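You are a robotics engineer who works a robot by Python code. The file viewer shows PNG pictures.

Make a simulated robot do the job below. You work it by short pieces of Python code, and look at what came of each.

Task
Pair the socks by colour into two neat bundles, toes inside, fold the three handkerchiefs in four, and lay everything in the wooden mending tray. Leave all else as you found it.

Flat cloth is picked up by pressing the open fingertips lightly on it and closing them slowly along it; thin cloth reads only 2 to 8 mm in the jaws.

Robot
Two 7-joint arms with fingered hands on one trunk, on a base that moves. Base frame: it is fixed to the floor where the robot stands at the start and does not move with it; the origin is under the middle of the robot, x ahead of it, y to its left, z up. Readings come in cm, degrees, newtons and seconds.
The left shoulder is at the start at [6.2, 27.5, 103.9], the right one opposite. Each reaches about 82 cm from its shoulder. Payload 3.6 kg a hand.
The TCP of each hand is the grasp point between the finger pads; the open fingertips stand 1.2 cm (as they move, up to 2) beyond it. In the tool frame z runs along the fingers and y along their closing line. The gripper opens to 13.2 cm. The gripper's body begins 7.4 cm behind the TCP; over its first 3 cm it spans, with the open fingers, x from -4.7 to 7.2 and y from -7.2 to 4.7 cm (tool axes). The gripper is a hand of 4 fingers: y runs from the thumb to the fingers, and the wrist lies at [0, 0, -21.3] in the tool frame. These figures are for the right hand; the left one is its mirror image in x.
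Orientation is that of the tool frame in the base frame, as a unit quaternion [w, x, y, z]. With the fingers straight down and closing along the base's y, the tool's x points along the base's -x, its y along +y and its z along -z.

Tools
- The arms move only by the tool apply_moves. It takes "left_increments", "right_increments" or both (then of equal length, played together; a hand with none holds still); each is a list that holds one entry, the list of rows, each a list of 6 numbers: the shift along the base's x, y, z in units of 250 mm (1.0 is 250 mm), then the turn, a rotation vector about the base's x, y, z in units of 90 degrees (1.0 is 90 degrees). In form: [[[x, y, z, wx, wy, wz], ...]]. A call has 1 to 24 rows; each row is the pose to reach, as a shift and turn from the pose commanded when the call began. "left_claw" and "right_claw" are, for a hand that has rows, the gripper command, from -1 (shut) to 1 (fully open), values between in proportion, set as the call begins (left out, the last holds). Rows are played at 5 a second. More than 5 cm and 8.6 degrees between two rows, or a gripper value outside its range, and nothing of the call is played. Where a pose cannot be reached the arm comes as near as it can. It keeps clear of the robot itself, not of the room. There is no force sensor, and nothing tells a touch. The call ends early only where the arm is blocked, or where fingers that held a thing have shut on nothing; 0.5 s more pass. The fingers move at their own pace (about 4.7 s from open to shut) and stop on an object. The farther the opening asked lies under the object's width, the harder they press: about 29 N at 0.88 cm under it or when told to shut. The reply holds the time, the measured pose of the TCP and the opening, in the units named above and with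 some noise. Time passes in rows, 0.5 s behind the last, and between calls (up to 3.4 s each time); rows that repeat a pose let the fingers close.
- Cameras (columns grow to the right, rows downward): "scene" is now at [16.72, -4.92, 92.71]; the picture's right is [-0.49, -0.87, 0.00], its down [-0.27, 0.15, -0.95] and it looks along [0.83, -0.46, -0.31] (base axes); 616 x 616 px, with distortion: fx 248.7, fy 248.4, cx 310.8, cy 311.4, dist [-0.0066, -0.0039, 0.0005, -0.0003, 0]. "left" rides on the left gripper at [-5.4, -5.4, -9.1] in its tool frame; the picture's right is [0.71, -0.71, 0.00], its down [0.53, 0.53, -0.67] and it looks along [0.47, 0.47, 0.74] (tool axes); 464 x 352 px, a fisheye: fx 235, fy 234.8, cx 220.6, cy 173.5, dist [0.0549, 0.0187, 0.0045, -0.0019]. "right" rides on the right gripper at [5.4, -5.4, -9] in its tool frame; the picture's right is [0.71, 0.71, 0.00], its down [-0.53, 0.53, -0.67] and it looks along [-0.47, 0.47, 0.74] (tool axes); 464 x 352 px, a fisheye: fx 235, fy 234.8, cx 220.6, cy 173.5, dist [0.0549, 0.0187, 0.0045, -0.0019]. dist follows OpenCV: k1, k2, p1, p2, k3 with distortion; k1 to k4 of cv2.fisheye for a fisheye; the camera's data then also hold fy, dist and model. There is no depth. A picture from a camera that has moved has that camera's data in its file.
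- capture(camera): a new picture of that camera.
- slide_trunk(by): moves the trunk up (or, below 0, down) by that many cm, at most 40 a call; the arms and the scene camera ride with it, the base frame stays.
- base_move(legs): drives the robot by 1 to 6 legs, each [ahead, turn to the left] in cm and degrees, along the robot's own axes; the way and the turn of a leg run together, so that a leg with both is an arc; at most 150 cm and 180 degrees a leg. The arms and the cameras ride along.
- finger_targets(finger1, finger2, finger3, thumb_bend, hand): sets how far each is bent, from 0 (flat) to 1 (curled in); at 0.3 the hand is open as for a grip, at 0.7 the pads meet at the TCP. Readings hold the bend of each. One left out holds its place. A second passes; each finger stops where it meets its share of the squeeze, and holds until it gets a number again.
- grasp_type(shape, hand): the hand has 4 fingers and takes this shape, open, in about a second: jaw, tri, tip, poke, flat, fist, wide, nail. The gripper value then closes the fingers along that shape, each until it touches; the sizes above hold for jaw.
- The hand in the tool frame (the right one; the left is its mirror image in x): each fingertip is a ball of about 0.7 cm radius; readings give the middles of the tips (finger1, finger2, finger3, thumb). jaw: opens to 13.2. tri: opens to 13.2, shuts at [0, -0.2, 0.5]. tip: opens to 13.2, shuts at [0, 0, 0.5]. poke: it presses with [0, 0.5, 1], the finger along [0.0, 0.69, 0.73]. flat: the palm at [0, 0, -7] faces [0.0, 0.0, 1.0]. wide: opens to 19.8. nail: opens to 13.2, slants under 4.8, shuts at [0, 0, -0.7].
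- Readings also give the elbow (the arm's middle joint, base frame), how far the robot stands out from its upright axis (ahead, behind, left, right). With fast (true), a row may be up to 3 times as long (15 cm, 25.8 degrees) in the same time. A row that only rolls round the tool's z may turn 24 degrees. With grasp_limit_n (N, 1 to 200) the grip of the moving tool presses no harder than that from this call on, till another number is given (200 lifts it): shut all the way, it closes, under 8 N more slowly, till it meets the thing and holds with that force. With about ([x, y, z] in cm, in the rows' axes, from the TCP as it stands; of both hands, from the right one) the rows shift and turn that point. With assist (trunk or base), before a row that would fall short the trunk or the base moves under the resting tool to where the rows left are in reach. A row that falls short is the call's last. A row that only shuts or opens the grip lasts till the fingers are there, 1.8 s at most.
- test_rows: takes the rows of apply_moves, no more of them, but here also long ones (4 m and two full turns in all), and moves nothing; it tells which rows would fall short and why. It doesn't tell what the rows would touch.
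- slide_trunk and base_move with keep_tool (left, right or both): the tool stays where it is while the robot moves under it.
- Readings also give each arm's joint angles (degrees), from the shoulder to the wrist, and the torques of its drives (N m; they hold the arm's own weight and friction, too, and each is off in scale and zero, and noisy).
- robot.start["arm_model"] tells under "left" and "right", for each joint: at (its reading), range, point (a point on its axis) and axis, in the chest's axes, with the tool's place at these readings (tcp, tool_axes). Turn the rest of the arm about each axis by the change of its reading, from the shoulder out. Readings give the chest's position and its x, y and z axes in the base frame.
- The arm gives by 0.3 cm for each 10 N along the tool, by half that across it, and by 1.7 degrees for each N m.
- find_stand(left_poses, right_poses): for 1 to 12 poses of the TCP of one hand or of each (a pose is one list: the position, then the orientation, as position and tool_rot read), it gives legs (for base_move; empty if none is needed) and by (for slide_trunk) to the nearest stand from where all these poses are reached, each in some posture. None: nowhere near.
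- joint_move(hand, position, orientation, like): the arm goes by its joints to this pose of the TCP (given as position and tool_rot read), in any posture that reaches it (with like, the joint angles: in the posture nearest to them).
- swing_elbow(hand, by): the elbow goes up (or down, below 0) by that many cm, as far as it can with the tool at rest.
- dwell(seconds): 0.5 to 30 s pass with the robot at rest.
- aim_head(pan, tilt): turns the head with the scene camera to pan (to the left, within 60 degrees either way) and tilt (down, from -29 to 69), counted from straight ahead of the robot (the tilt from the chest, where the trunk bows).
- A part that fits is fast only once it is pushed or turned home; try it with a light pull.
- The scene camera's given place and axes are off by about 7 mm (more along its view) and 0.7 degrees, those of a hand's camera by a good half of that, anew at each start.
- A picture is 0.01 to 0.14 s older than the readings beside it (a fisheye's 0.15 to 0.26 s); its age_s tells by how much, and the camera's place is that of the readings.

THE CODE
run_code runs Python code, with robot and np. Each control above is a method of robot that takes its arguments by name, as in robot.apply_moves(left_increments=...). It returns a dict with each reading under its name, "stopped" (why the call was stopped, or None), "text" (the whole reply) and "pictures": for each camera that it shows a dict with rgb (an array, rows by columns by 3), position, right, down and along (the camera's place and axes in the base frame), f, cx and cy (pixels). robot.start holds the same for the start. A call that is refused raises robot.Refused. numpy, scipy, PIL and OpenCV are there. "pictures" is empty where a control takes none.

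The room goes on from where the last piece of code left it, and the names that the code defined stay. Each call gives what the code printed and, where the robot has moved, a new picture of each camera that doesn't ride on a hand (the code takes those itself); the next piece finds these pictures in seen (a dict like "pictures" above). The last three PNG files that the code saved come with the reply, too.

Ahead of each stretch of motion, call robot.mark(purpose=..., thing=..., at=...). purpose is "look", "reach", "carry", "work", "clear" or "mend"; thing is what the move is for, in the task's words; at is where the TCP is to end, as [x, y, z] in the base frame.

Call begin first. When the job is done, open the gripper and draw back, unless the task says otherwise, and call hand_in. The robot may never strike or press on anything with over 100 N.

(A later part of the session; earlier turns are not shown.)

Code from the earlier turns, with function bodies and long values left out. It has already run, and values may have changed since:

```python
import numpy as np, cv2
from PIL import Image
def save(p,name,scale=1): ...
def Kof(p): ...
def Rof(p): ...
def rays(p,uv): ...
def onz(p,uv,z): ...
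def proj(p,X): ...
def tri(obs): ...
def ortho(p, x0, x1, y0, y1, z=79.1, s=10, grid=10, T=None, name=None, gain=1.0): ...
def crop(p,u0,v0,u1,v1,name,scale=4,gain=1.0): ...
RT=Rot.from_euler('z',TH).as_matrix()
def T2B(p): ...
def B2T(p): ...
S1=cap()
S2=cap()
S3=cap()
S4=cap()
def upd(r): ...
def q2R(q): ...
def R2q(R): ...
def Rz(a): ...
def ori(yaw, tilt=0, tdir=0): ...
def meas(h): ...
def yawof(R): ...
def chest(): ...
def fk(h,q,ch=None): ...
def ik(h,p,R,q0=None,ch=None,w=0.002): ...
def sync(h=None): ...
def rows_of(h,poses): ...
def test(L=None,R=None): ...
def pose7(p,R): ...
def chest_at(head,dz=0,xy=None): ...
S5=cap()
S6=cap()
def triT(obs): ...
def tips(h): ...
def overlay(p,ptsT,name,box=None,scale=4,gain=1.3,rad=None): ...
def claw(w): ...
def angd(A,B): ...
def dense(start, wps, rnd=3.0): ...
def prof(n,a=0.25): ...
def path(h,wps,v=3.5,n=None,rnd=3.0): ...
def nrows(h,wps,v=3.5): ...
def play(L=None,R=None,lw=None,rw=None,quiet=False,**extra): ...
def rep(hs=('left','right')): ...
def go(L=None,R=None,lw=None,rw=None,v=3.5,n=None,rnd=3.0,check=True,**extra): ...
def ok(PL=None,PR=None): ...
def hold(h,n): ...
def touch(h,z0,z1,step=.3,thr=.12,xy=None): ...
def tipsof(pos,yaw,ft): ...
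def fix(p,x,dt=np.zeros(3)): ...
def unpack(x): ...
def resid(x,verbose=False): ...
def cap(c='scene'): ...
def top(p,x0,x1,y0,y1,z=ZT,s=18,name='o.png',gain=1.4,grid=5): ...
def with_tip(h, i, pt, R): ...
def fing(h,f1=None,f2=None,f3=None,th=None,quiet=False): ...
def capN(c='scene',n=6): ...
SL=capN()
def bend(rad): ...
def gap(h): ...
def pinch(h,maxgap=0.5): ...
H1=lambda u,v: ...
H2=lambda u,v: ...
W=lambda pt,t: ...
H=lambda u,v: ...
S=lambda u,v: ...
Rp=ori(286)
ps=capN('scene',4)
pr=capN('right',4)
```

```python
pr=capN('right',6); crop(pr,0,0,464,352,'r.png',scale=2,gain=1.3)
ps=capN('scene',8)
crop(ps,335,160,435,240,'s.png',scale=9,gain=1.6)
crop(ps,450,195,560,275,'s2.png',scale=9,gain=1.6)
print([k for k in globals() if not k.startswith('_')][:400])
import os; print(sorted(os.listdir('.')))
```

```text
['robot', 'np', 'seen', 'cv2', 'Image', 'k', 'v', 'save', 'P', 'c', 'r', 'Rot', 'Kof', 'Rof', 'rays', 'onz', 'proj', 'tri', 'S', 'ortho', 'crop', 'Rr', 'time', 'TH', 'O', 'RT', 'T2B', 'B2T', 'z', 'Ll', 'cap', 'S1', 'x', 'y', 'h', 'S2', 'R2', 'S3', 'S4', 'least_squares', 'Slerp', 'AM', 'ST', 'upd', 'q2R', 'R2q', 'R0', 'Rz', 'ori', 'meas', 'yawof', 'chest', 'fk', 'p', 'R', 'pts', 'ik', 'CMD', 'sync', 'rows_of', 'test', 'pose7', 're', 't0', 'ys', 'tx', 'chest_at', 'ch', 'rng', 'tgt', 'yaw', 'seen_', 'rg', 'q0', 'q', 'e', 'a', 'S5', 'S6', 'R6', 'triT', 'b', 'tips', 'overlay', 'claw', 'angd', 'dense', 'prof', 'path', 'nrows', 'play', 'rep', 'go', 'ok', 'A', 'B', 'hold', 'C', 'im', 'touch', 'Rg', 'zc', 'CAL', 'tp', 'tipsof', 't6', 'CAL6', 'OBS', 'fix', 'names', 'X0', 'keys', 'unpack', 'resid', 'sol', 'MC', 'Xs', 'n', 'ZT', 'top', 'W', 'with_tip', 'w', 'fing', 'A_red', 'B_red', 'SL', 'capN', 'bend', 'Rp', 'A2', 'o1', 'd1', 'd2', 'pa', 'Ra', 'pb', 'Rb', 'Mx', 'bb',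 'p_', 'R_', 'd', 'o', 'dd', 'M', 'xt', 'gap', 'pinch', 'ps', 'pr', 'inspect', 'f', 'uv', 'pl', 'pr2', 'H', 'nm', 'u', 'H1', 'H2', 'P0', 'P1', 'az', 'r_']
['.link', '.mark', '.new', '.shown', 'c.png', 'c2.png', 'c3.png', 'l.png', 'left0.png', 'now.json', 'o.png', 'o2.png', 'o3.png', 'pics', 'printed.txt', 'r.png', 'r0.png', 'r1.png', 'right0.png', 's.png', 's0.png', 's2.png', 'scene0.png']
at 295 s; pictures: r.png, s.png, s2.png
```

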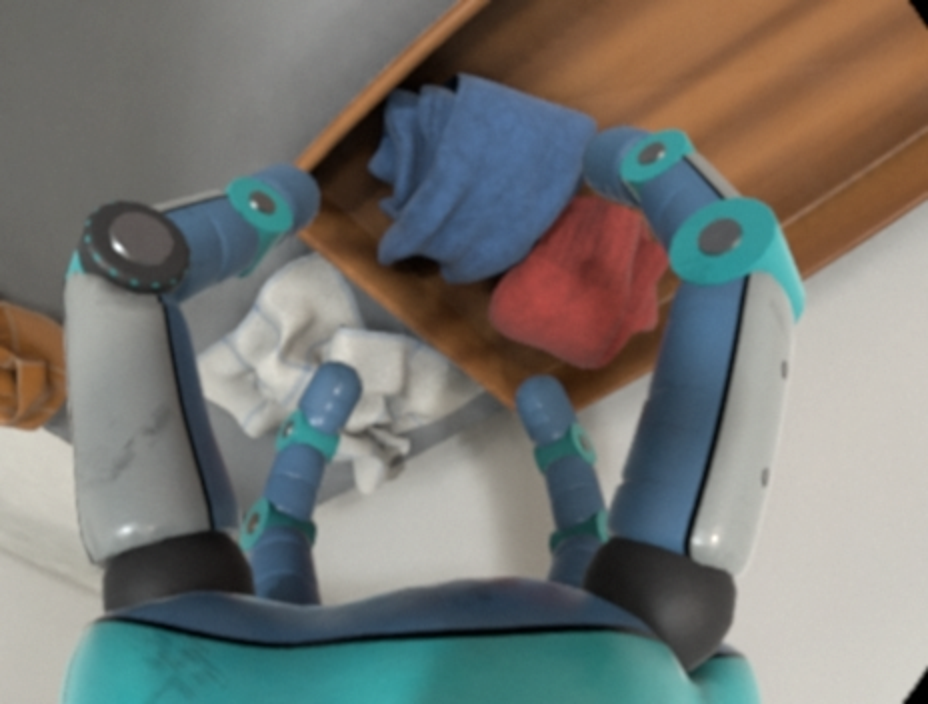

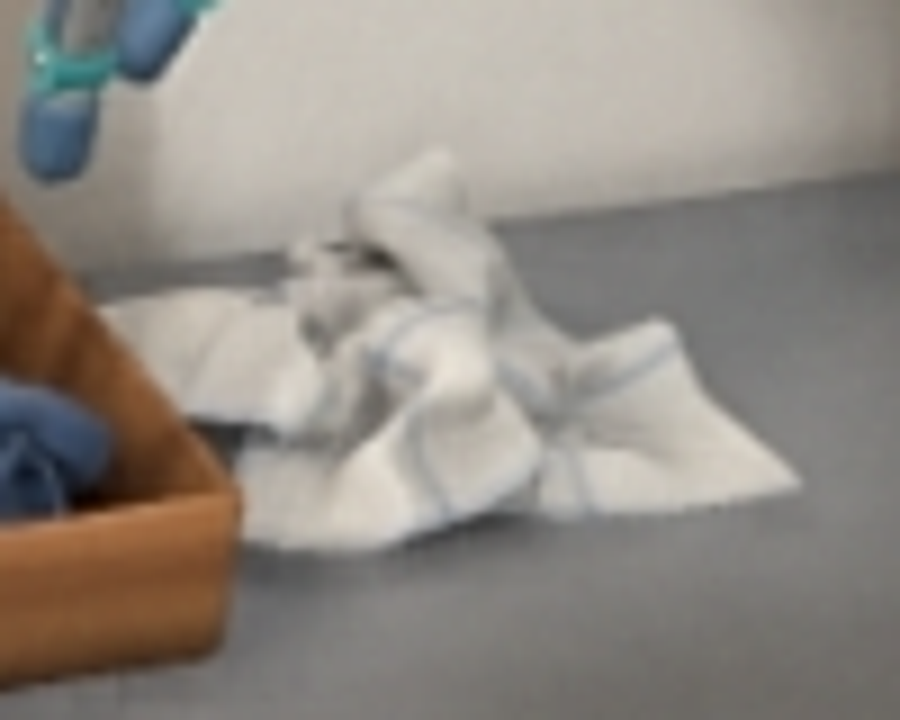

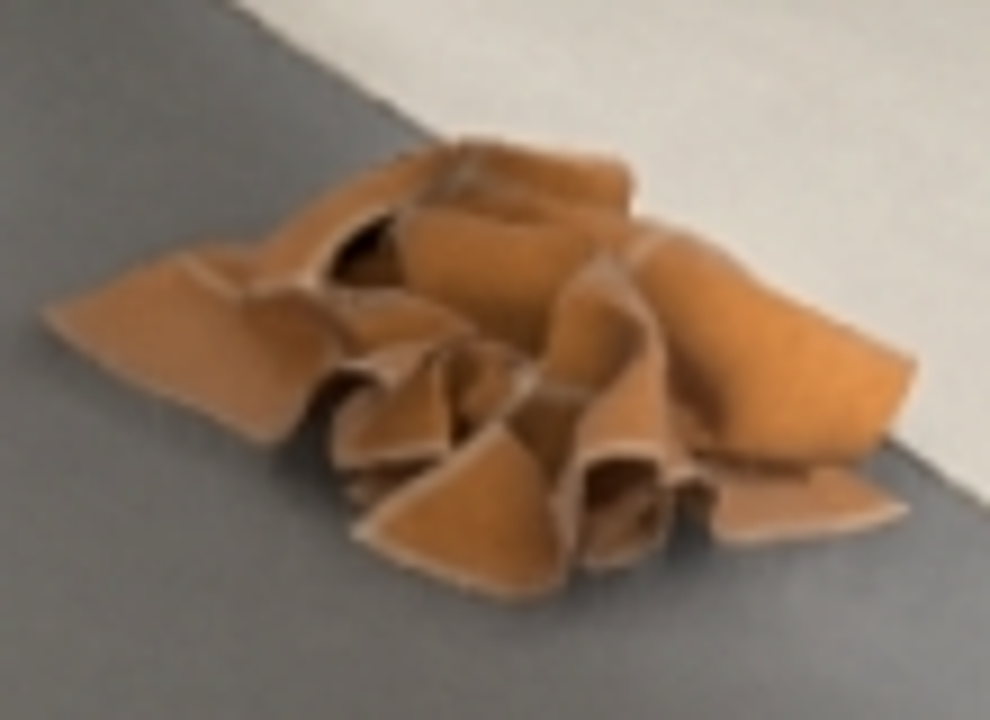

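```python
print([ (k,type(globals()[k]).__name__) for k in ('S1','S2','S3','S4','S5','S6','SL','R2','R6','Ll','Rr')])
print(len(os.listdir('pics')), sorted(os.listdir('pics'))[:10])
def mosaic(ps_,name,cols=3,gain=1.3):
    ims=[np.clip(p['rgb'].astype(float)*gain,0,255).astype(np.uint8) for p in ps_]
    while len(ims)%cols: ims.append(np.zeros_like(ims[0]))
    Image.fromarray(np.vstack([np.hstack(ims[i:i+cols]) for i in range(0,len(ims),cols)])).save(name)
mosaic([robot.start['pictures']['scene'],S1,S2,S3],'c.png',cols=2)
mosaic([S4,S5,S6,SL],'c2.png',cols=2)
```

```text
[('S1', 'dict'), ('S2', 'dict'), ('S3', 'dict'), ('S4', 'dict'), ('S5', 'dict'), ('S6', 'dict'), ('SL', 'dict'), ('R2', 'dict'), ('R6', 'dict'), ('Ll', 'dict'), ('Rr', 'dict')]
638 ['000_left.json', '000_left.png', '000_right.json', '000_right.png', '000_scene.json', '000_scene.png', '001_scene.json', '001_scene.png', '002_scene.json', '002_scene.png']
at 295 s; pictures: c.png, c2.png
```

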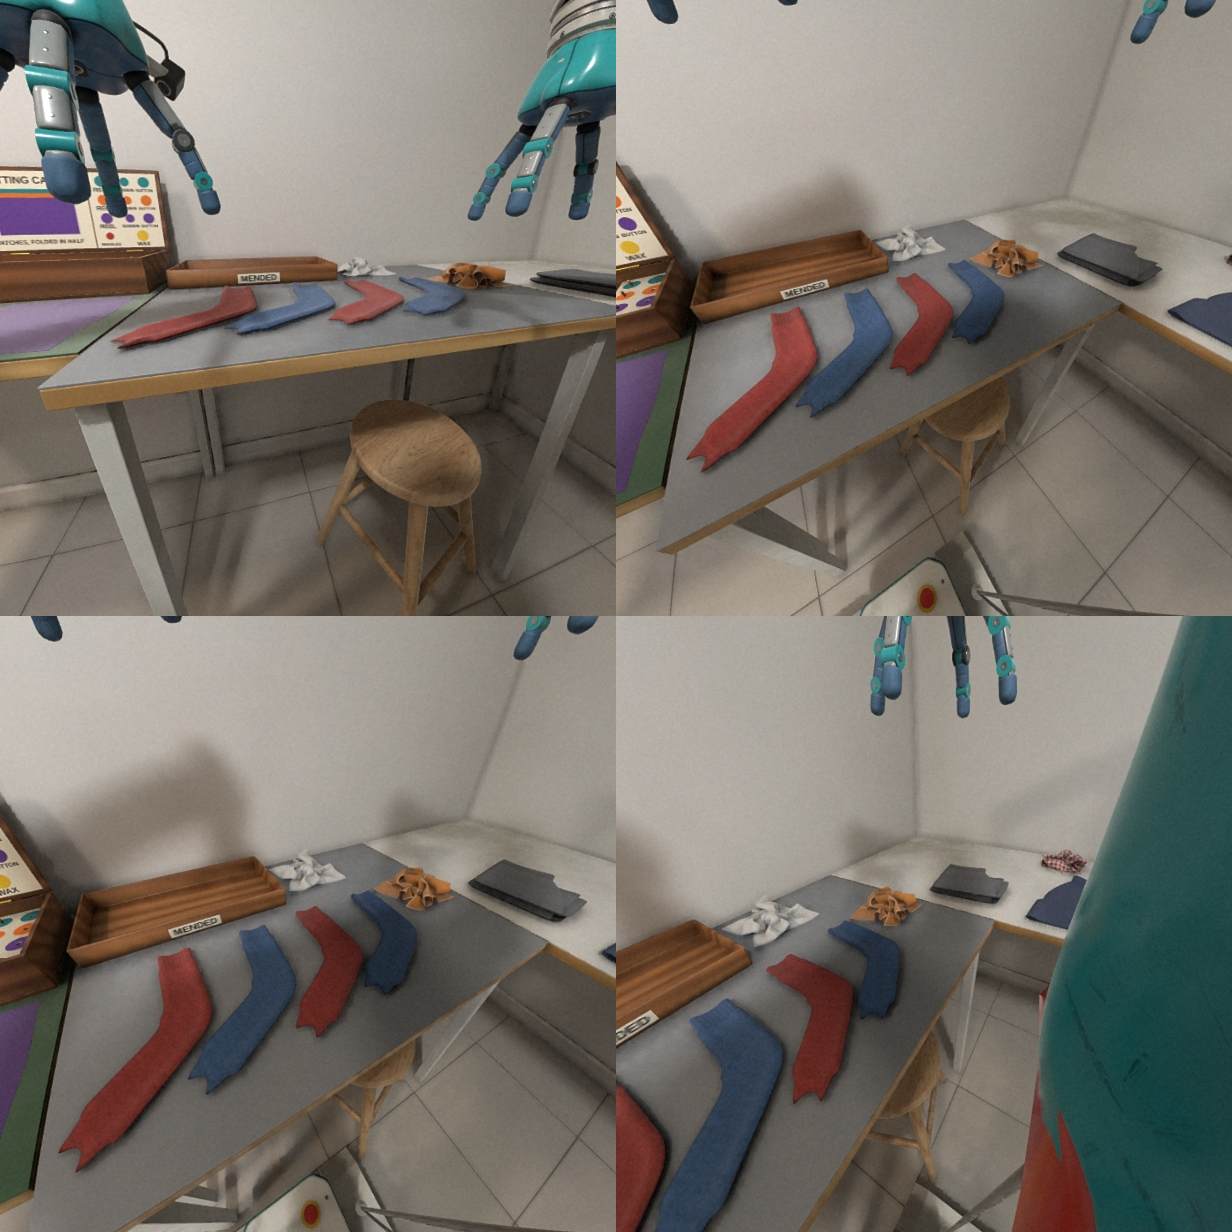

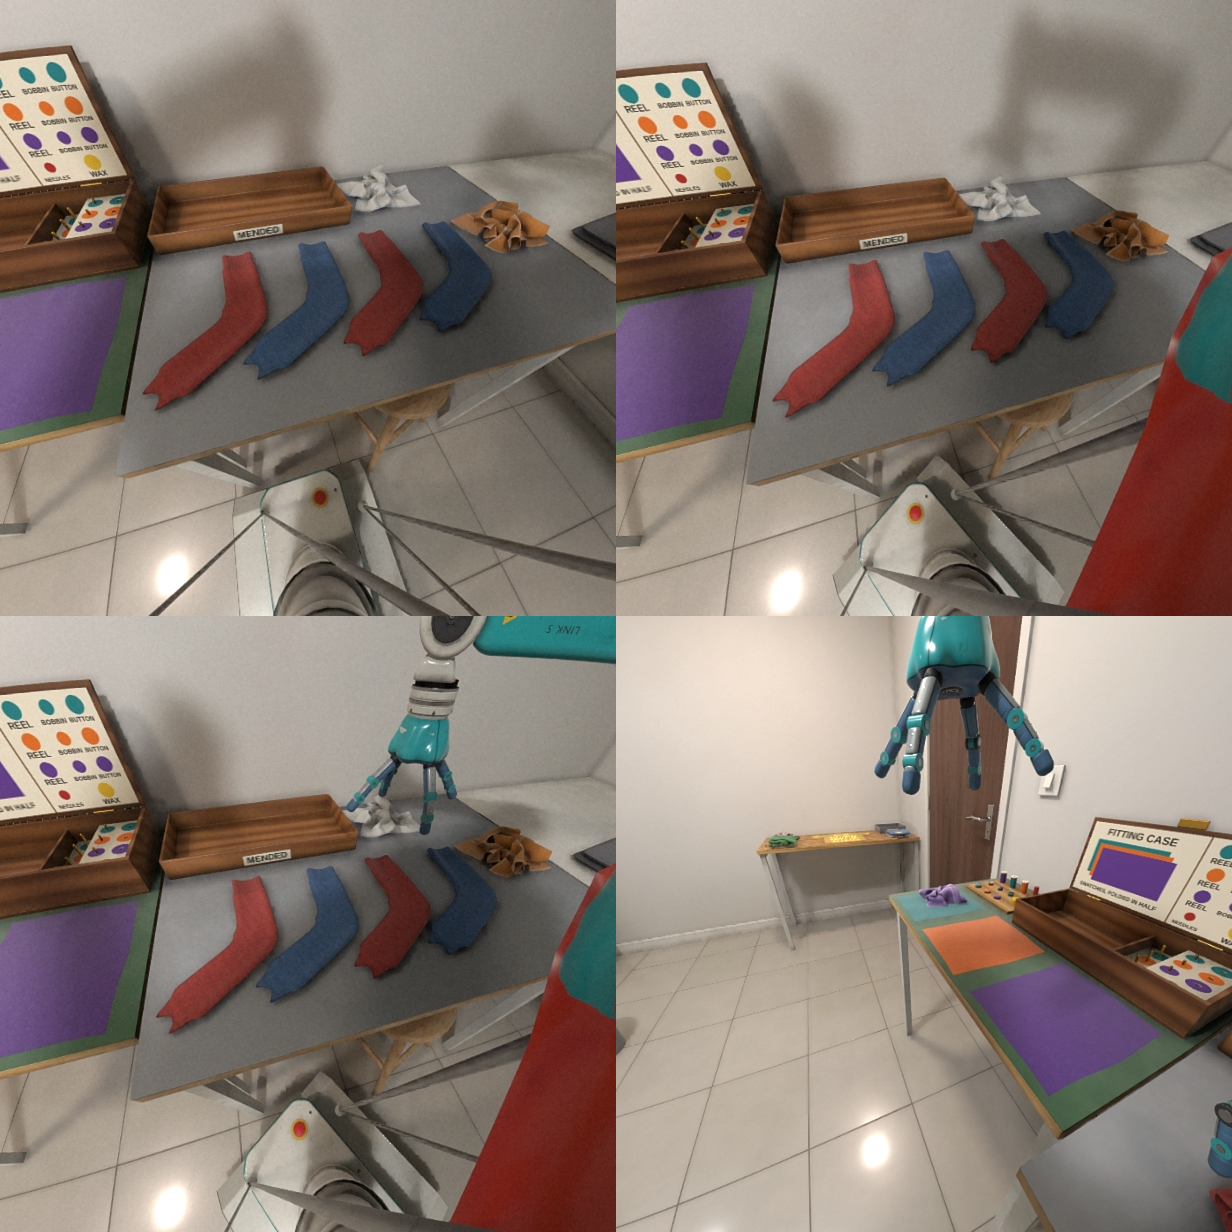

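```python
pl=capN('left',4); crop(pl,0,0,464,352,'l.png',scale=2,gain=1.2)
top(pl,-220,60,-200,120,z=0,s=3,name='o.png',gain=1.2,grid=20)
import json
# earlier hand pictures that looked backwards
L=[]
for f in sorted(os.listdir('pics')):
    if f.endswith('.json') and 'scene' not in f:
        d=json.load(open('pics/'+f))
        if not L: print(d.keys())
        al=np.array(d['along']); a=RT.T@al if np.allclose(B2T(T2B([1,0,0])),[1,0,0]) else al
        L.append((f,np.round(B2T(np.array(d['position'])+al)-B2T(d['position']),2),np.round(B2T(d['position']))))
for l in sorted(L,key=lambda l:l[1][0])[:40:3]: print(l)
```

```text
dict_keys(['position', 'right', 'down', 'along', 'f', 'cx', 'cy', 'fy', 'dist', 'model', 'age_s'])
('221_right.json', array([-1.  , -0.  , -0.09]), array([ 29., -15.,  87.]))
('386_right.json', array([-0.97,  0.22, -0.08]), array([ 30., -31.,  87.]))
('212_right.json', array([-0.72, -0.18, -0.67]), array([19., -7., 95.]))
('471_right.json', array([-0.72, -0.45, -0.53]), array([ 22., -18.,  95.]))
('373_right.json', array([-0.69,  0.28, -0.67]), array([ 22., -22.,  95.]))
('197_right.json', array([-0.67,  0.04, -0.74]), array([15., -5., 92.]))
('188_right.json', array([-0.66, -0.1 , -0.74]), array([ 23., -12.,  92.]))
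('359_right.json', array([-0.65,  0.15, -0.74]), array([ 19., -19.,  92.]))
('288_right.json', array([-0.63, -0.23, -0.74]), array([ 25., -13.,  91.]))
('304_right.json', array([-0.63, -0.23, -0.74]), array([ 25., -13.,  96.]))
('493_right.json', array([-0.61, -0.28, -0.74]), array([ 22., -22.,  90.]))
('502_right.json', array([-0.61, -0.29, -0.74]), array([ 22., -22.,  90.]))
('132_right.json', array([-0.6 ,  0.28, -0.75]), array([ 29., -15., 101.]))
('145_right.json', array([-0.6 ,  0.18, -0.78]), array([18., -9., 96.]))
at 295 s; pictures: l.png, o.png
```

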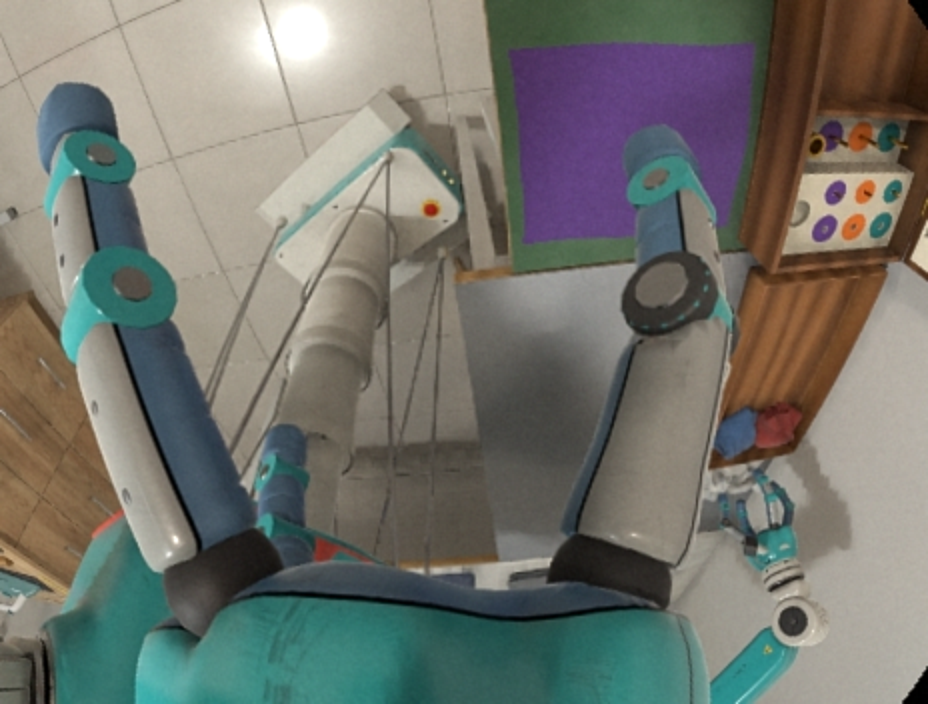

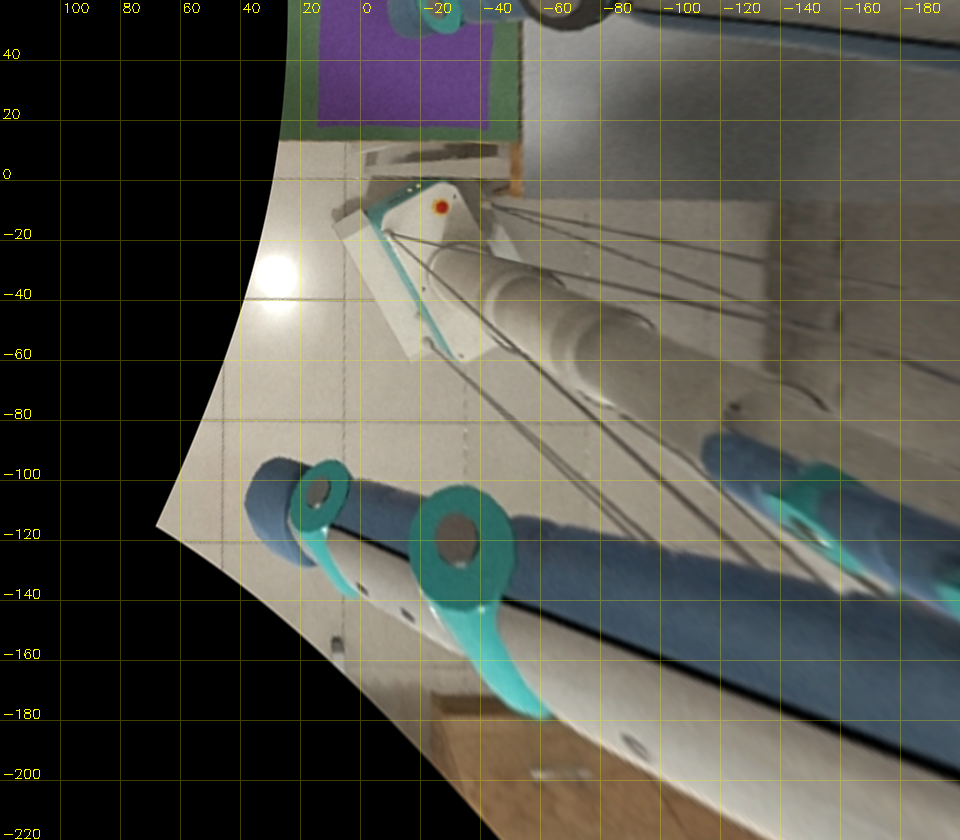

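```python
def loadp(n):
    d=json.load(open(f'pics/{n}.json')); d['rgb']=np.array(Image.open(f'pics/{n}.png').convert('RGB')); return d
crop(loadp('221_right'),0,0,464,352,'c.png',scale=3,gain=1.2)
crop(loadp('386_right'),0,0,464,352,'c2.png',scale=3,gain=1.2)
```

```text
at 295 s; pictures: c.png, c2.png
```

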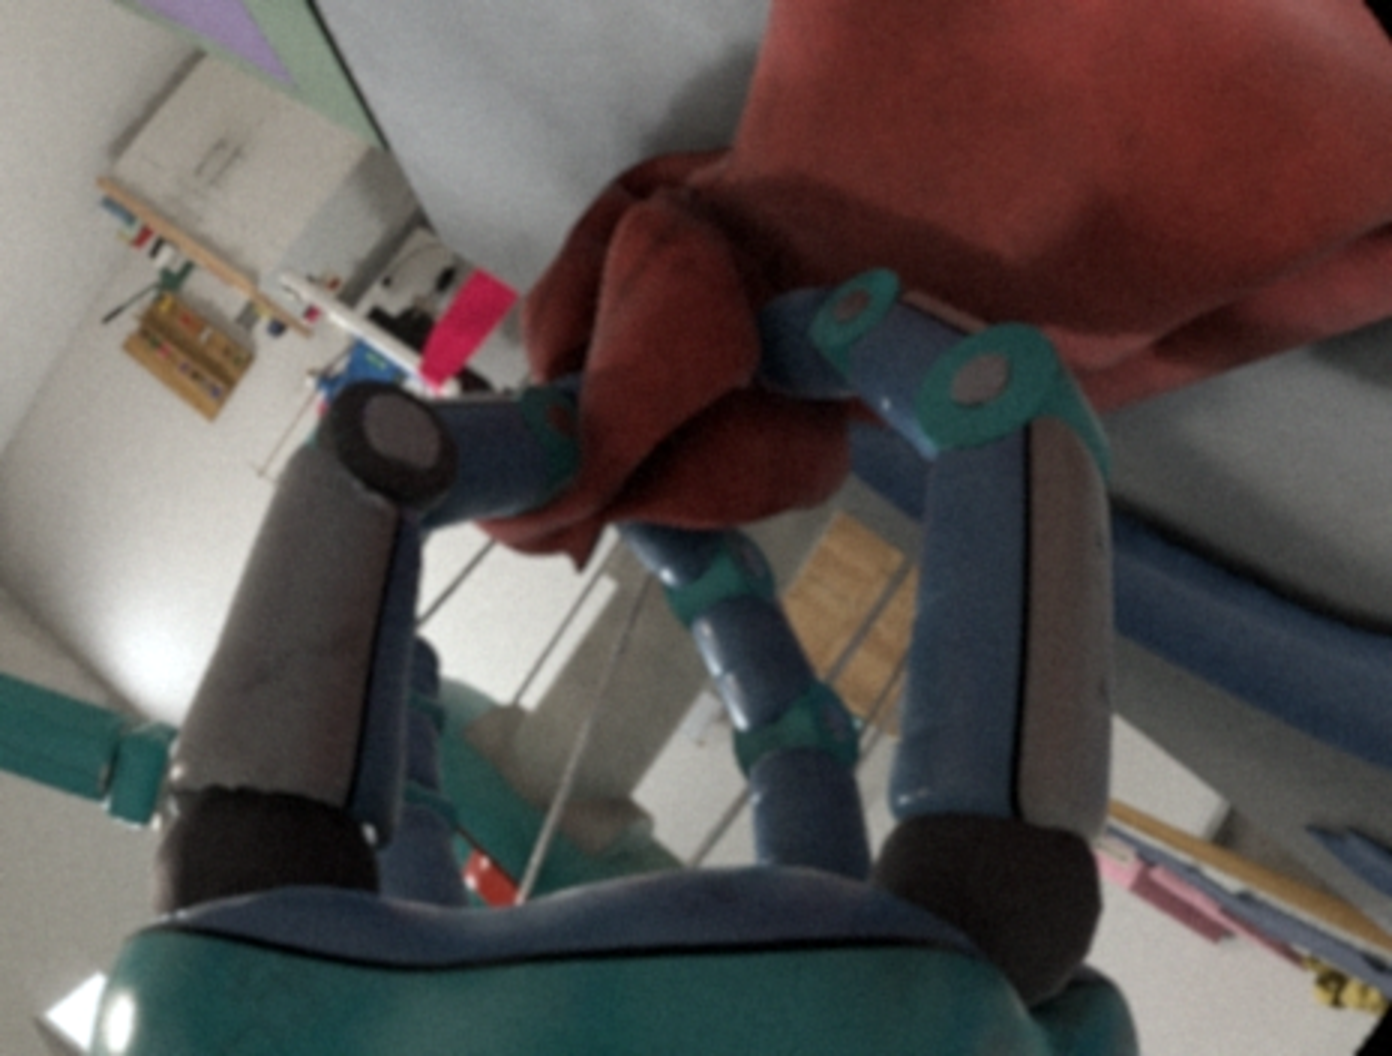

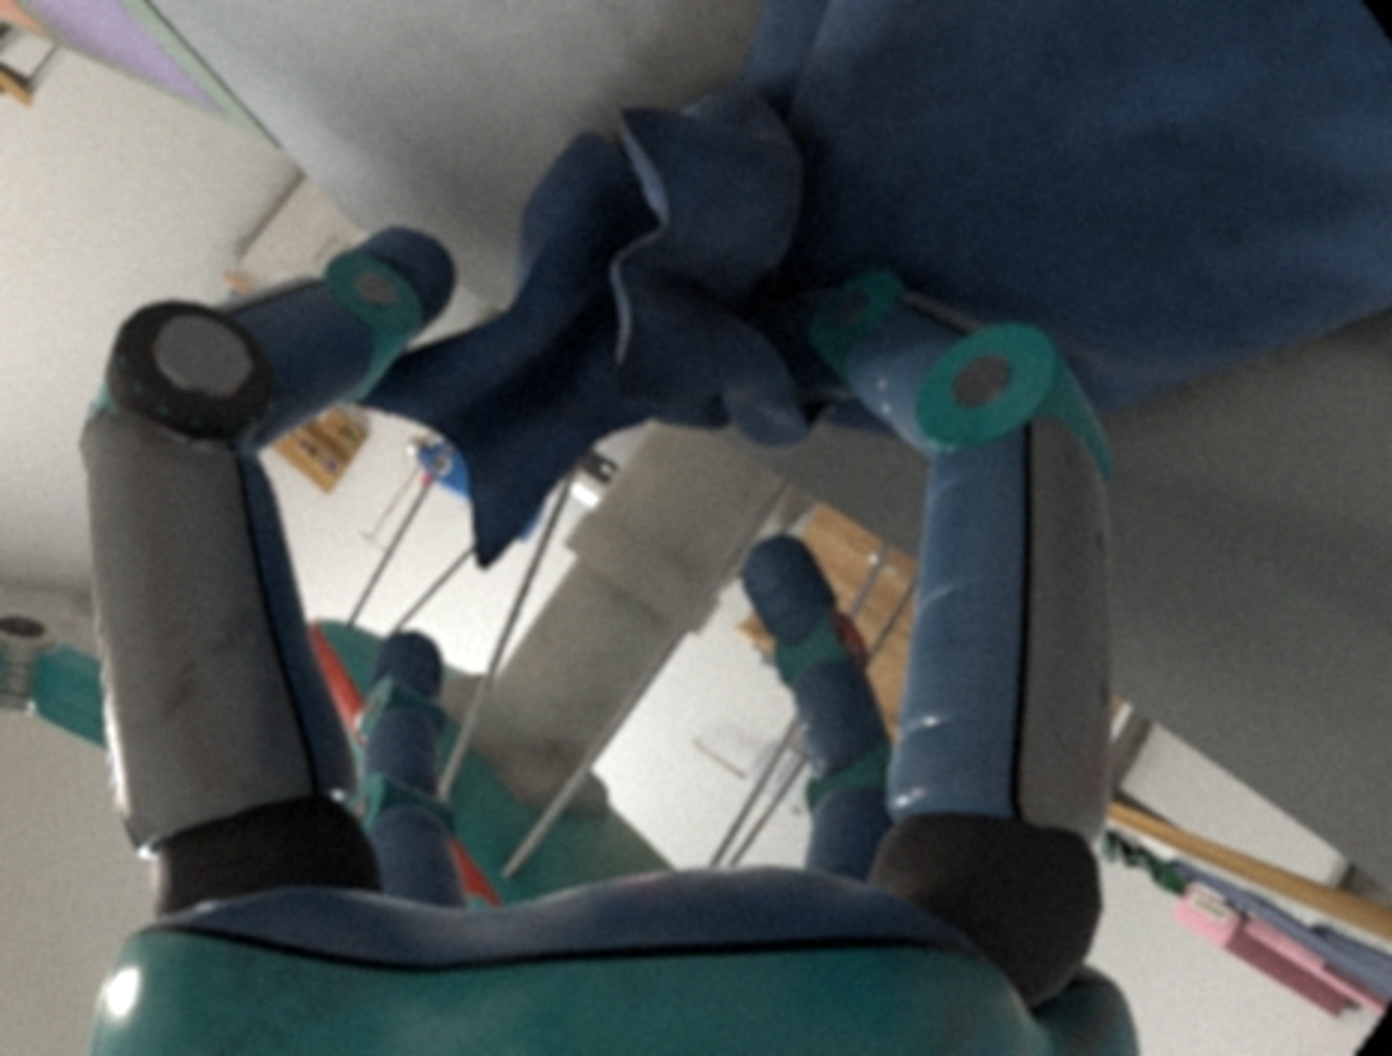

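```python
robot.mark(purpose='clear',thing='sock bundles',at=list(T2B([24,-22,116])))
r=go(R=[([38,-33,102],ori(250)),([24,-22,116],ori(200))],v=4.5)
robot.mark(purpose='look',thing='handkerchiefs',at=list(T2B([-92,-42,116])))
r=upd(robot.base_move(legs=[[-25,0],[0,-170]])); print(r['stopped'],r['robot x, y, heading']); sync()
r=upd(robot.aim_head(pan=-35,tilt=22))
ps=capN('scene',4); V1=ps; crop(ps,0,0,616,616,'s.png',scale=2,gain=1.2)
pr=capN('right',3); crop(pr,0,0,464,352,'r.png',scale=2,gain=1.2)
pl=capN('left',3); crop(pl,0,0,464,352,'l.png',scale=2,gain=1.2)
```

```text
t=297.5 right p=[ 24.04 -22.   116.08] err=[ 0.04 -0.    0.08] aerr=0.2 yaw=-160 w=5.56 bend=[0.4, 0.46, 0.51, 0.48] tips=[-0.02, 4.53, 0.47],[0.04, -4.33, 0.48]
     q=[97.4, 71.0, -81.1, 115.0, -72.1, 86.2, -17.5] tq=[9.02, 2.94, 5.12, -1.27, 0.03, -0.06, -0.03]
None [-0.8, -23.12, -147.3]
at 308 s; pictures: scene, s.png, r.png, l.png
```

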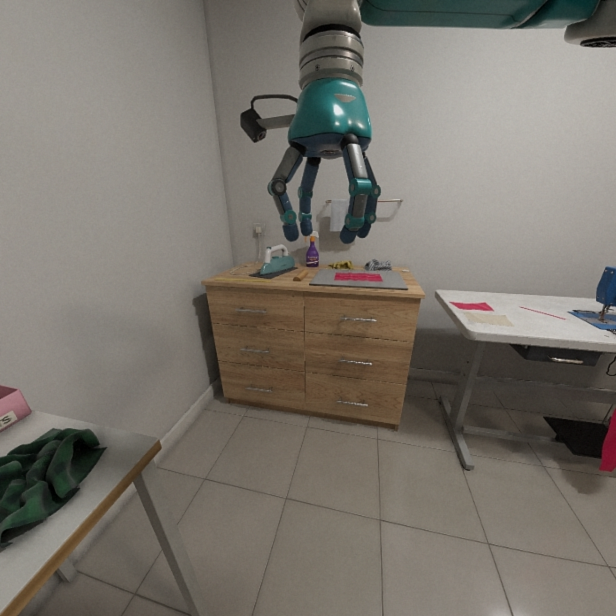

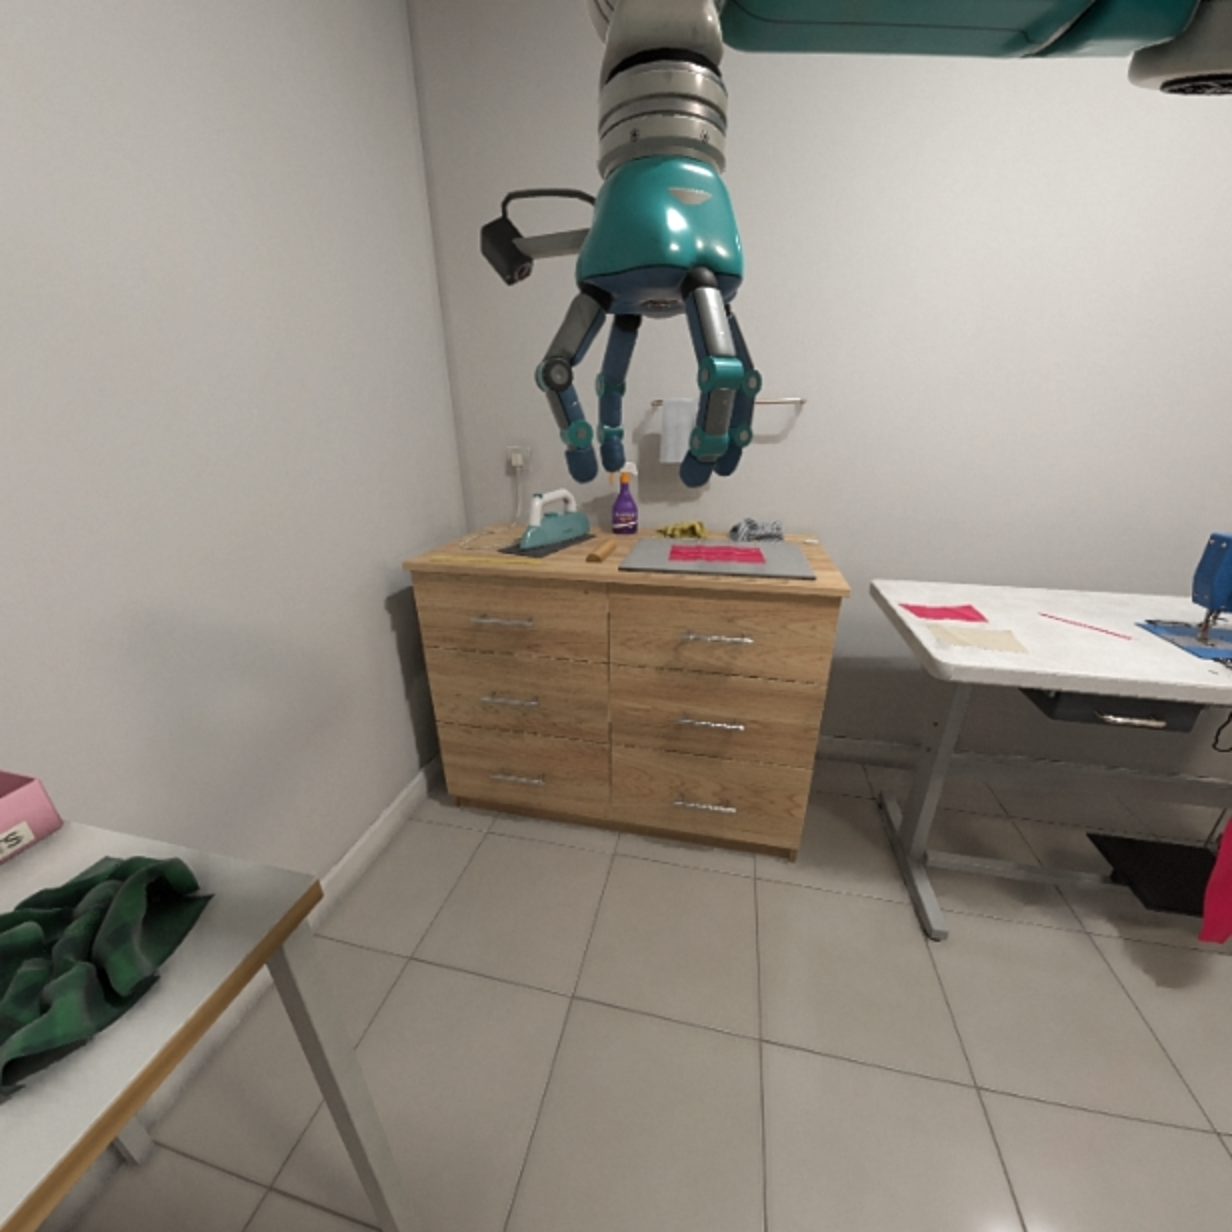

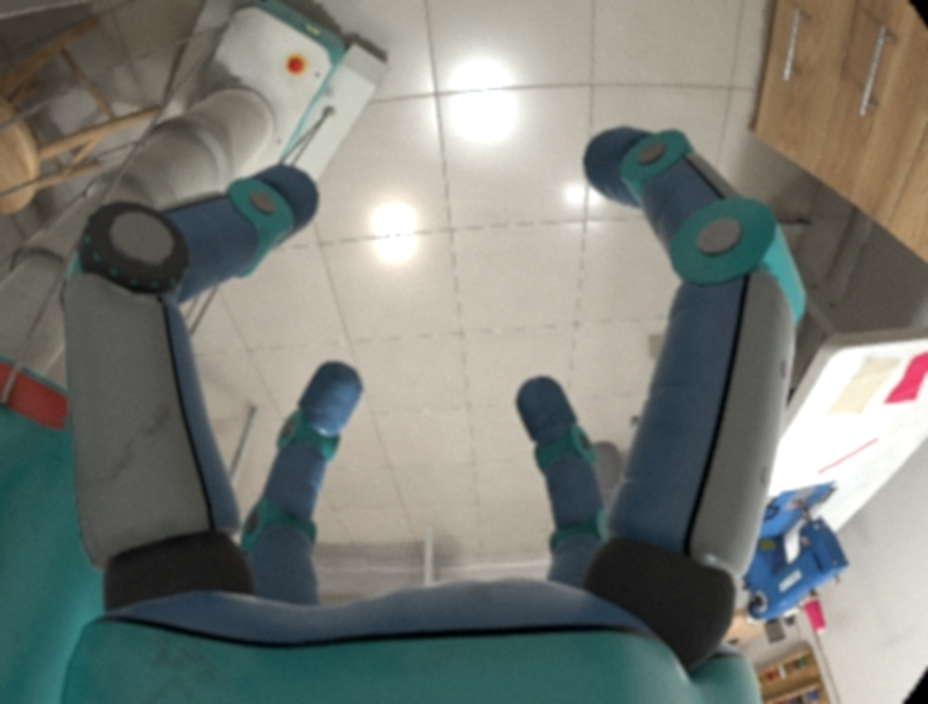

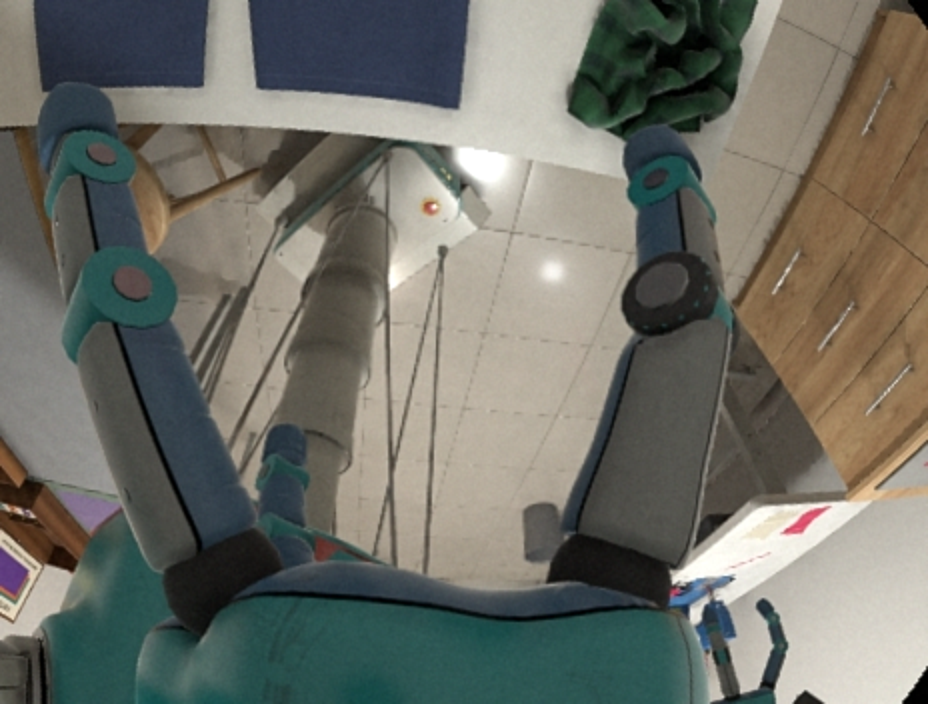

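```python
crop(V1,190,220,450,320,'c.png',scale=5,gain=1.3)
r=upd(robot.aim_head(pan=45,tilt=32))
ps=capN('scene',6); V2=ps; crop(ps,0,0,616,616,'s.png',scale=2,gain=1.3)
top(ps,-100,62,-150,-70,z=80,s=7,name='o.png',gain=1.4,grid=10)
```

```text
at 310 s; pictures: scene, c.png, s.png, o.png
```

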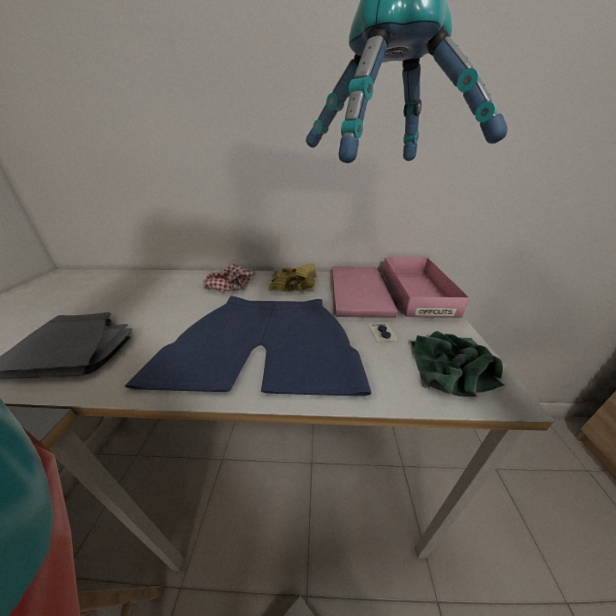

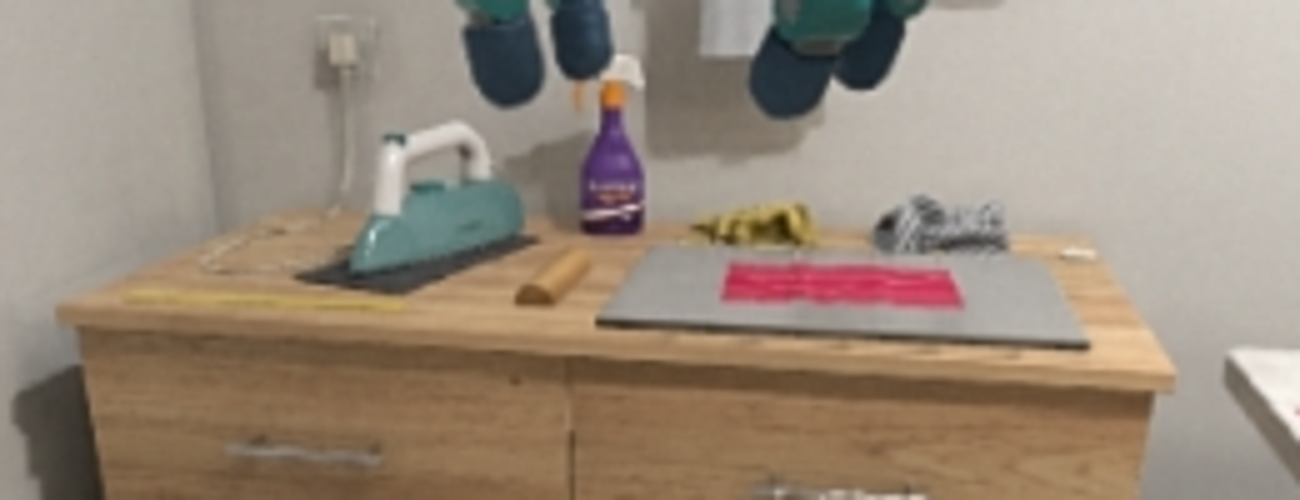

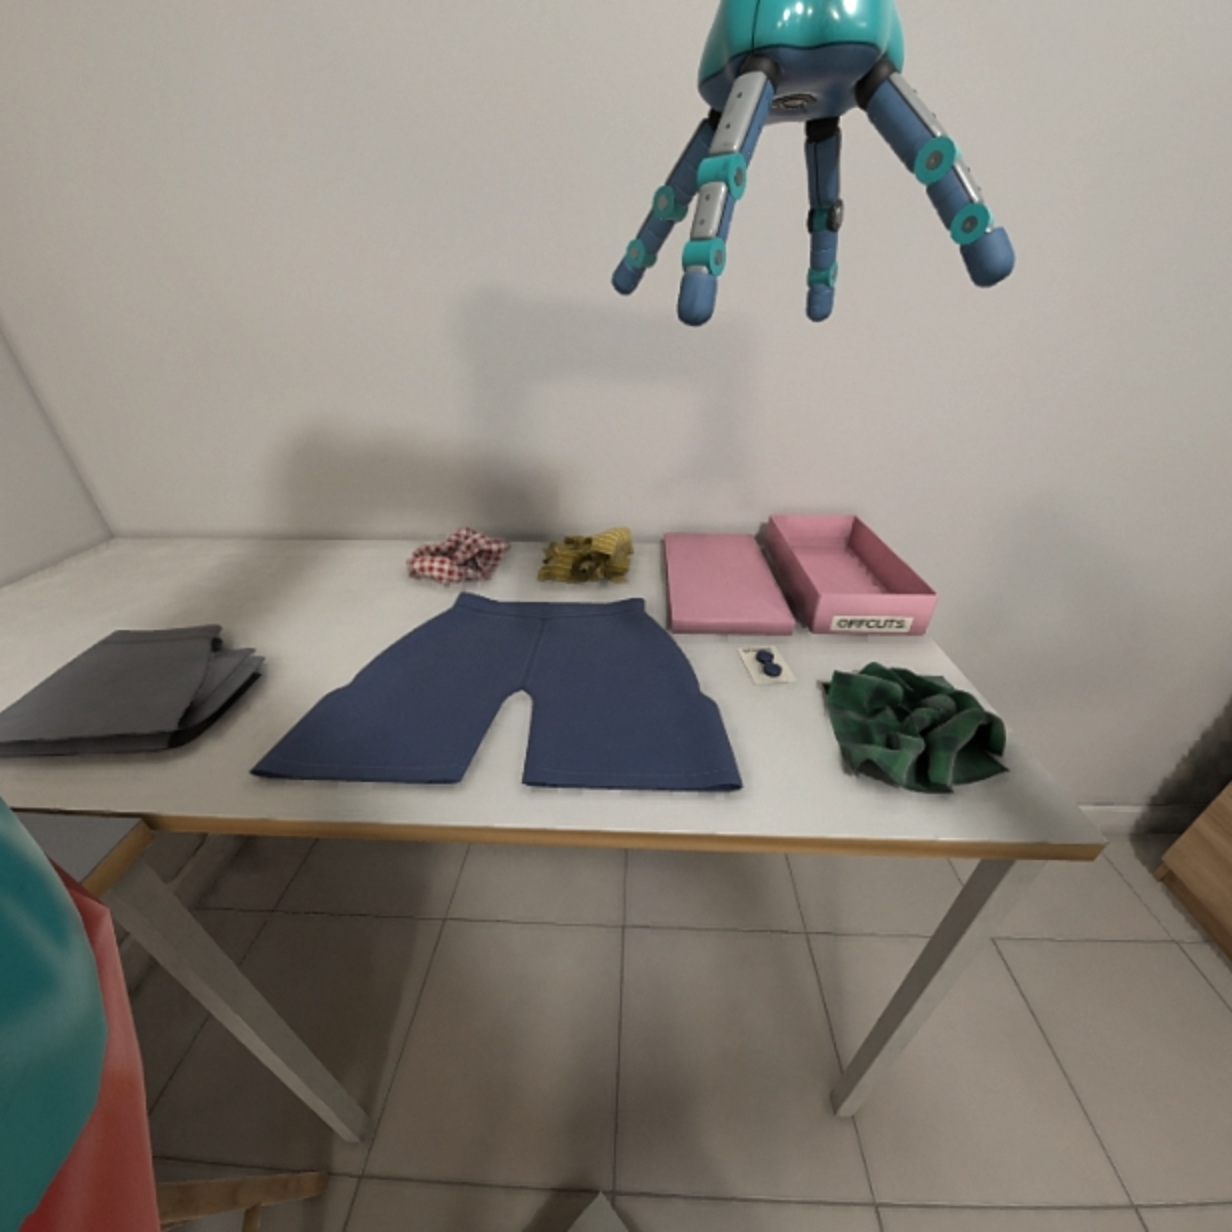

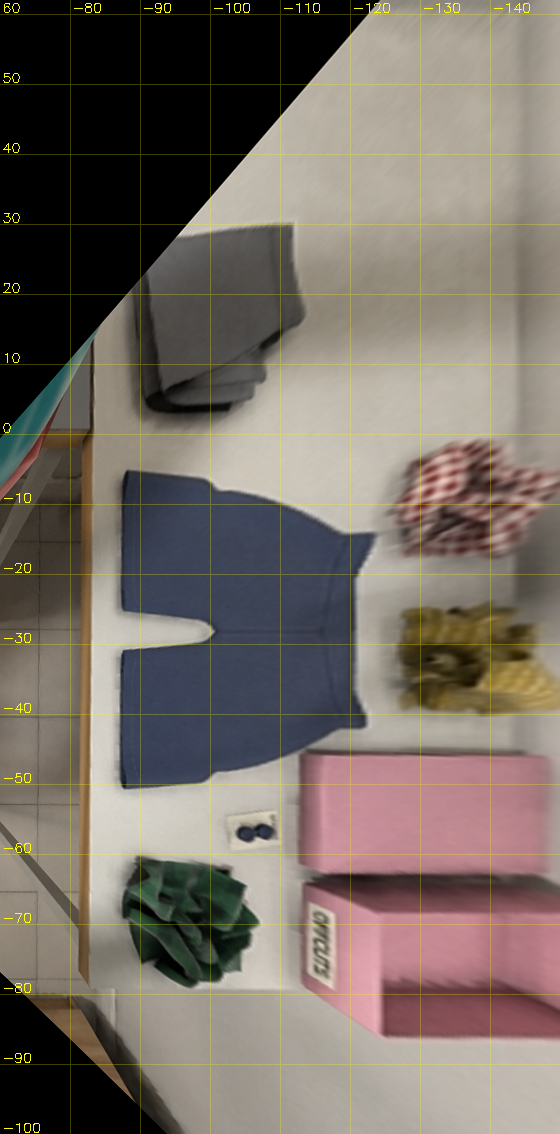

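```python
crop(SL,130,190,310,250,'c.png',scale=7,gain=1.1)
crop(V2,190,250,340,310,'c2.png',scale=8,gain=1.7)
crop(V2,395,315,515,410,'c3.png',scale=8,gain=2.0)
```

```text
at 310 s; pictures: c.png, c2.png, c3.png
```

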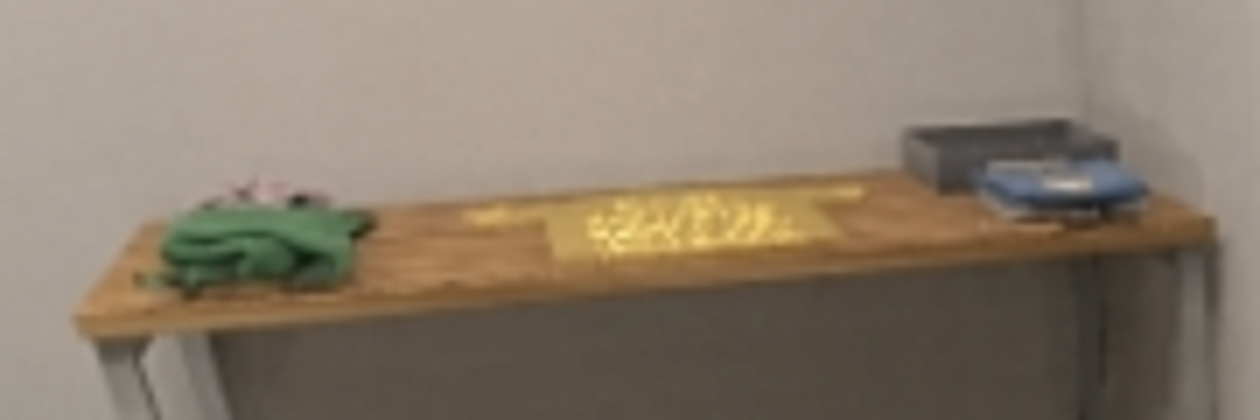

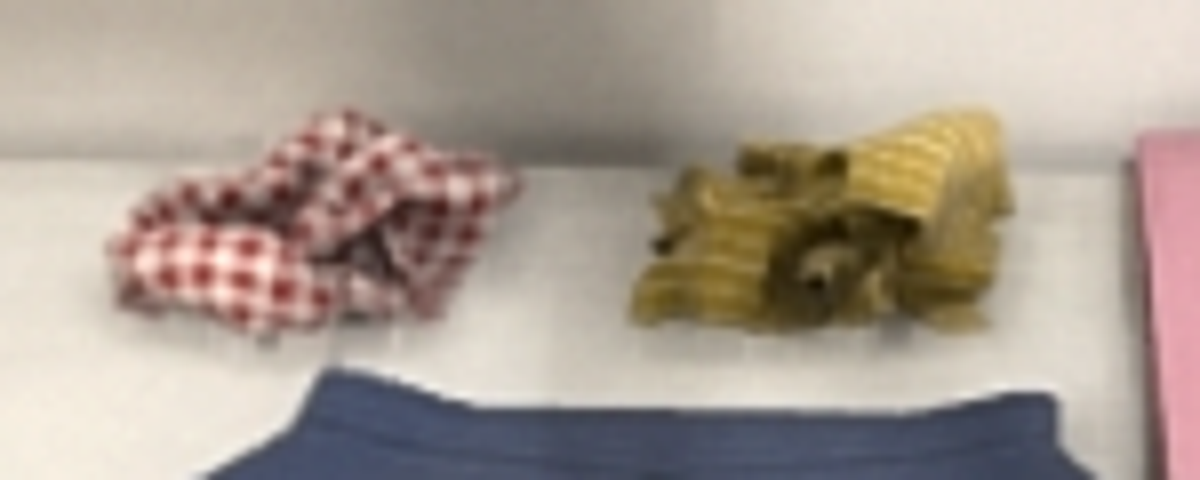

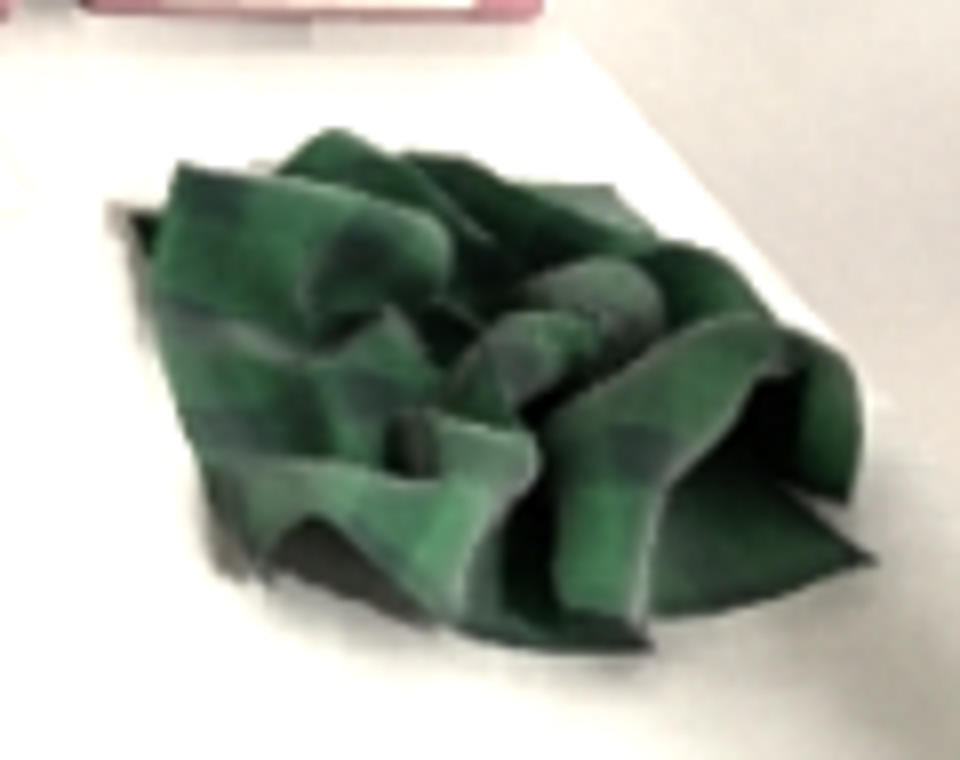

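```python
r=upd(robot.aim_head(pan=-60,tilt=12))
ps=capN('scene',6); V3=ps; crop(ps,0,0,616,616,'s.png',scale=2,gain=1.3)
crop(SL,280,250,380,310,'c.png',scale=10,gain=1.2)
```

```text
at 312 s; pictures: scene, s.png, c.png
```

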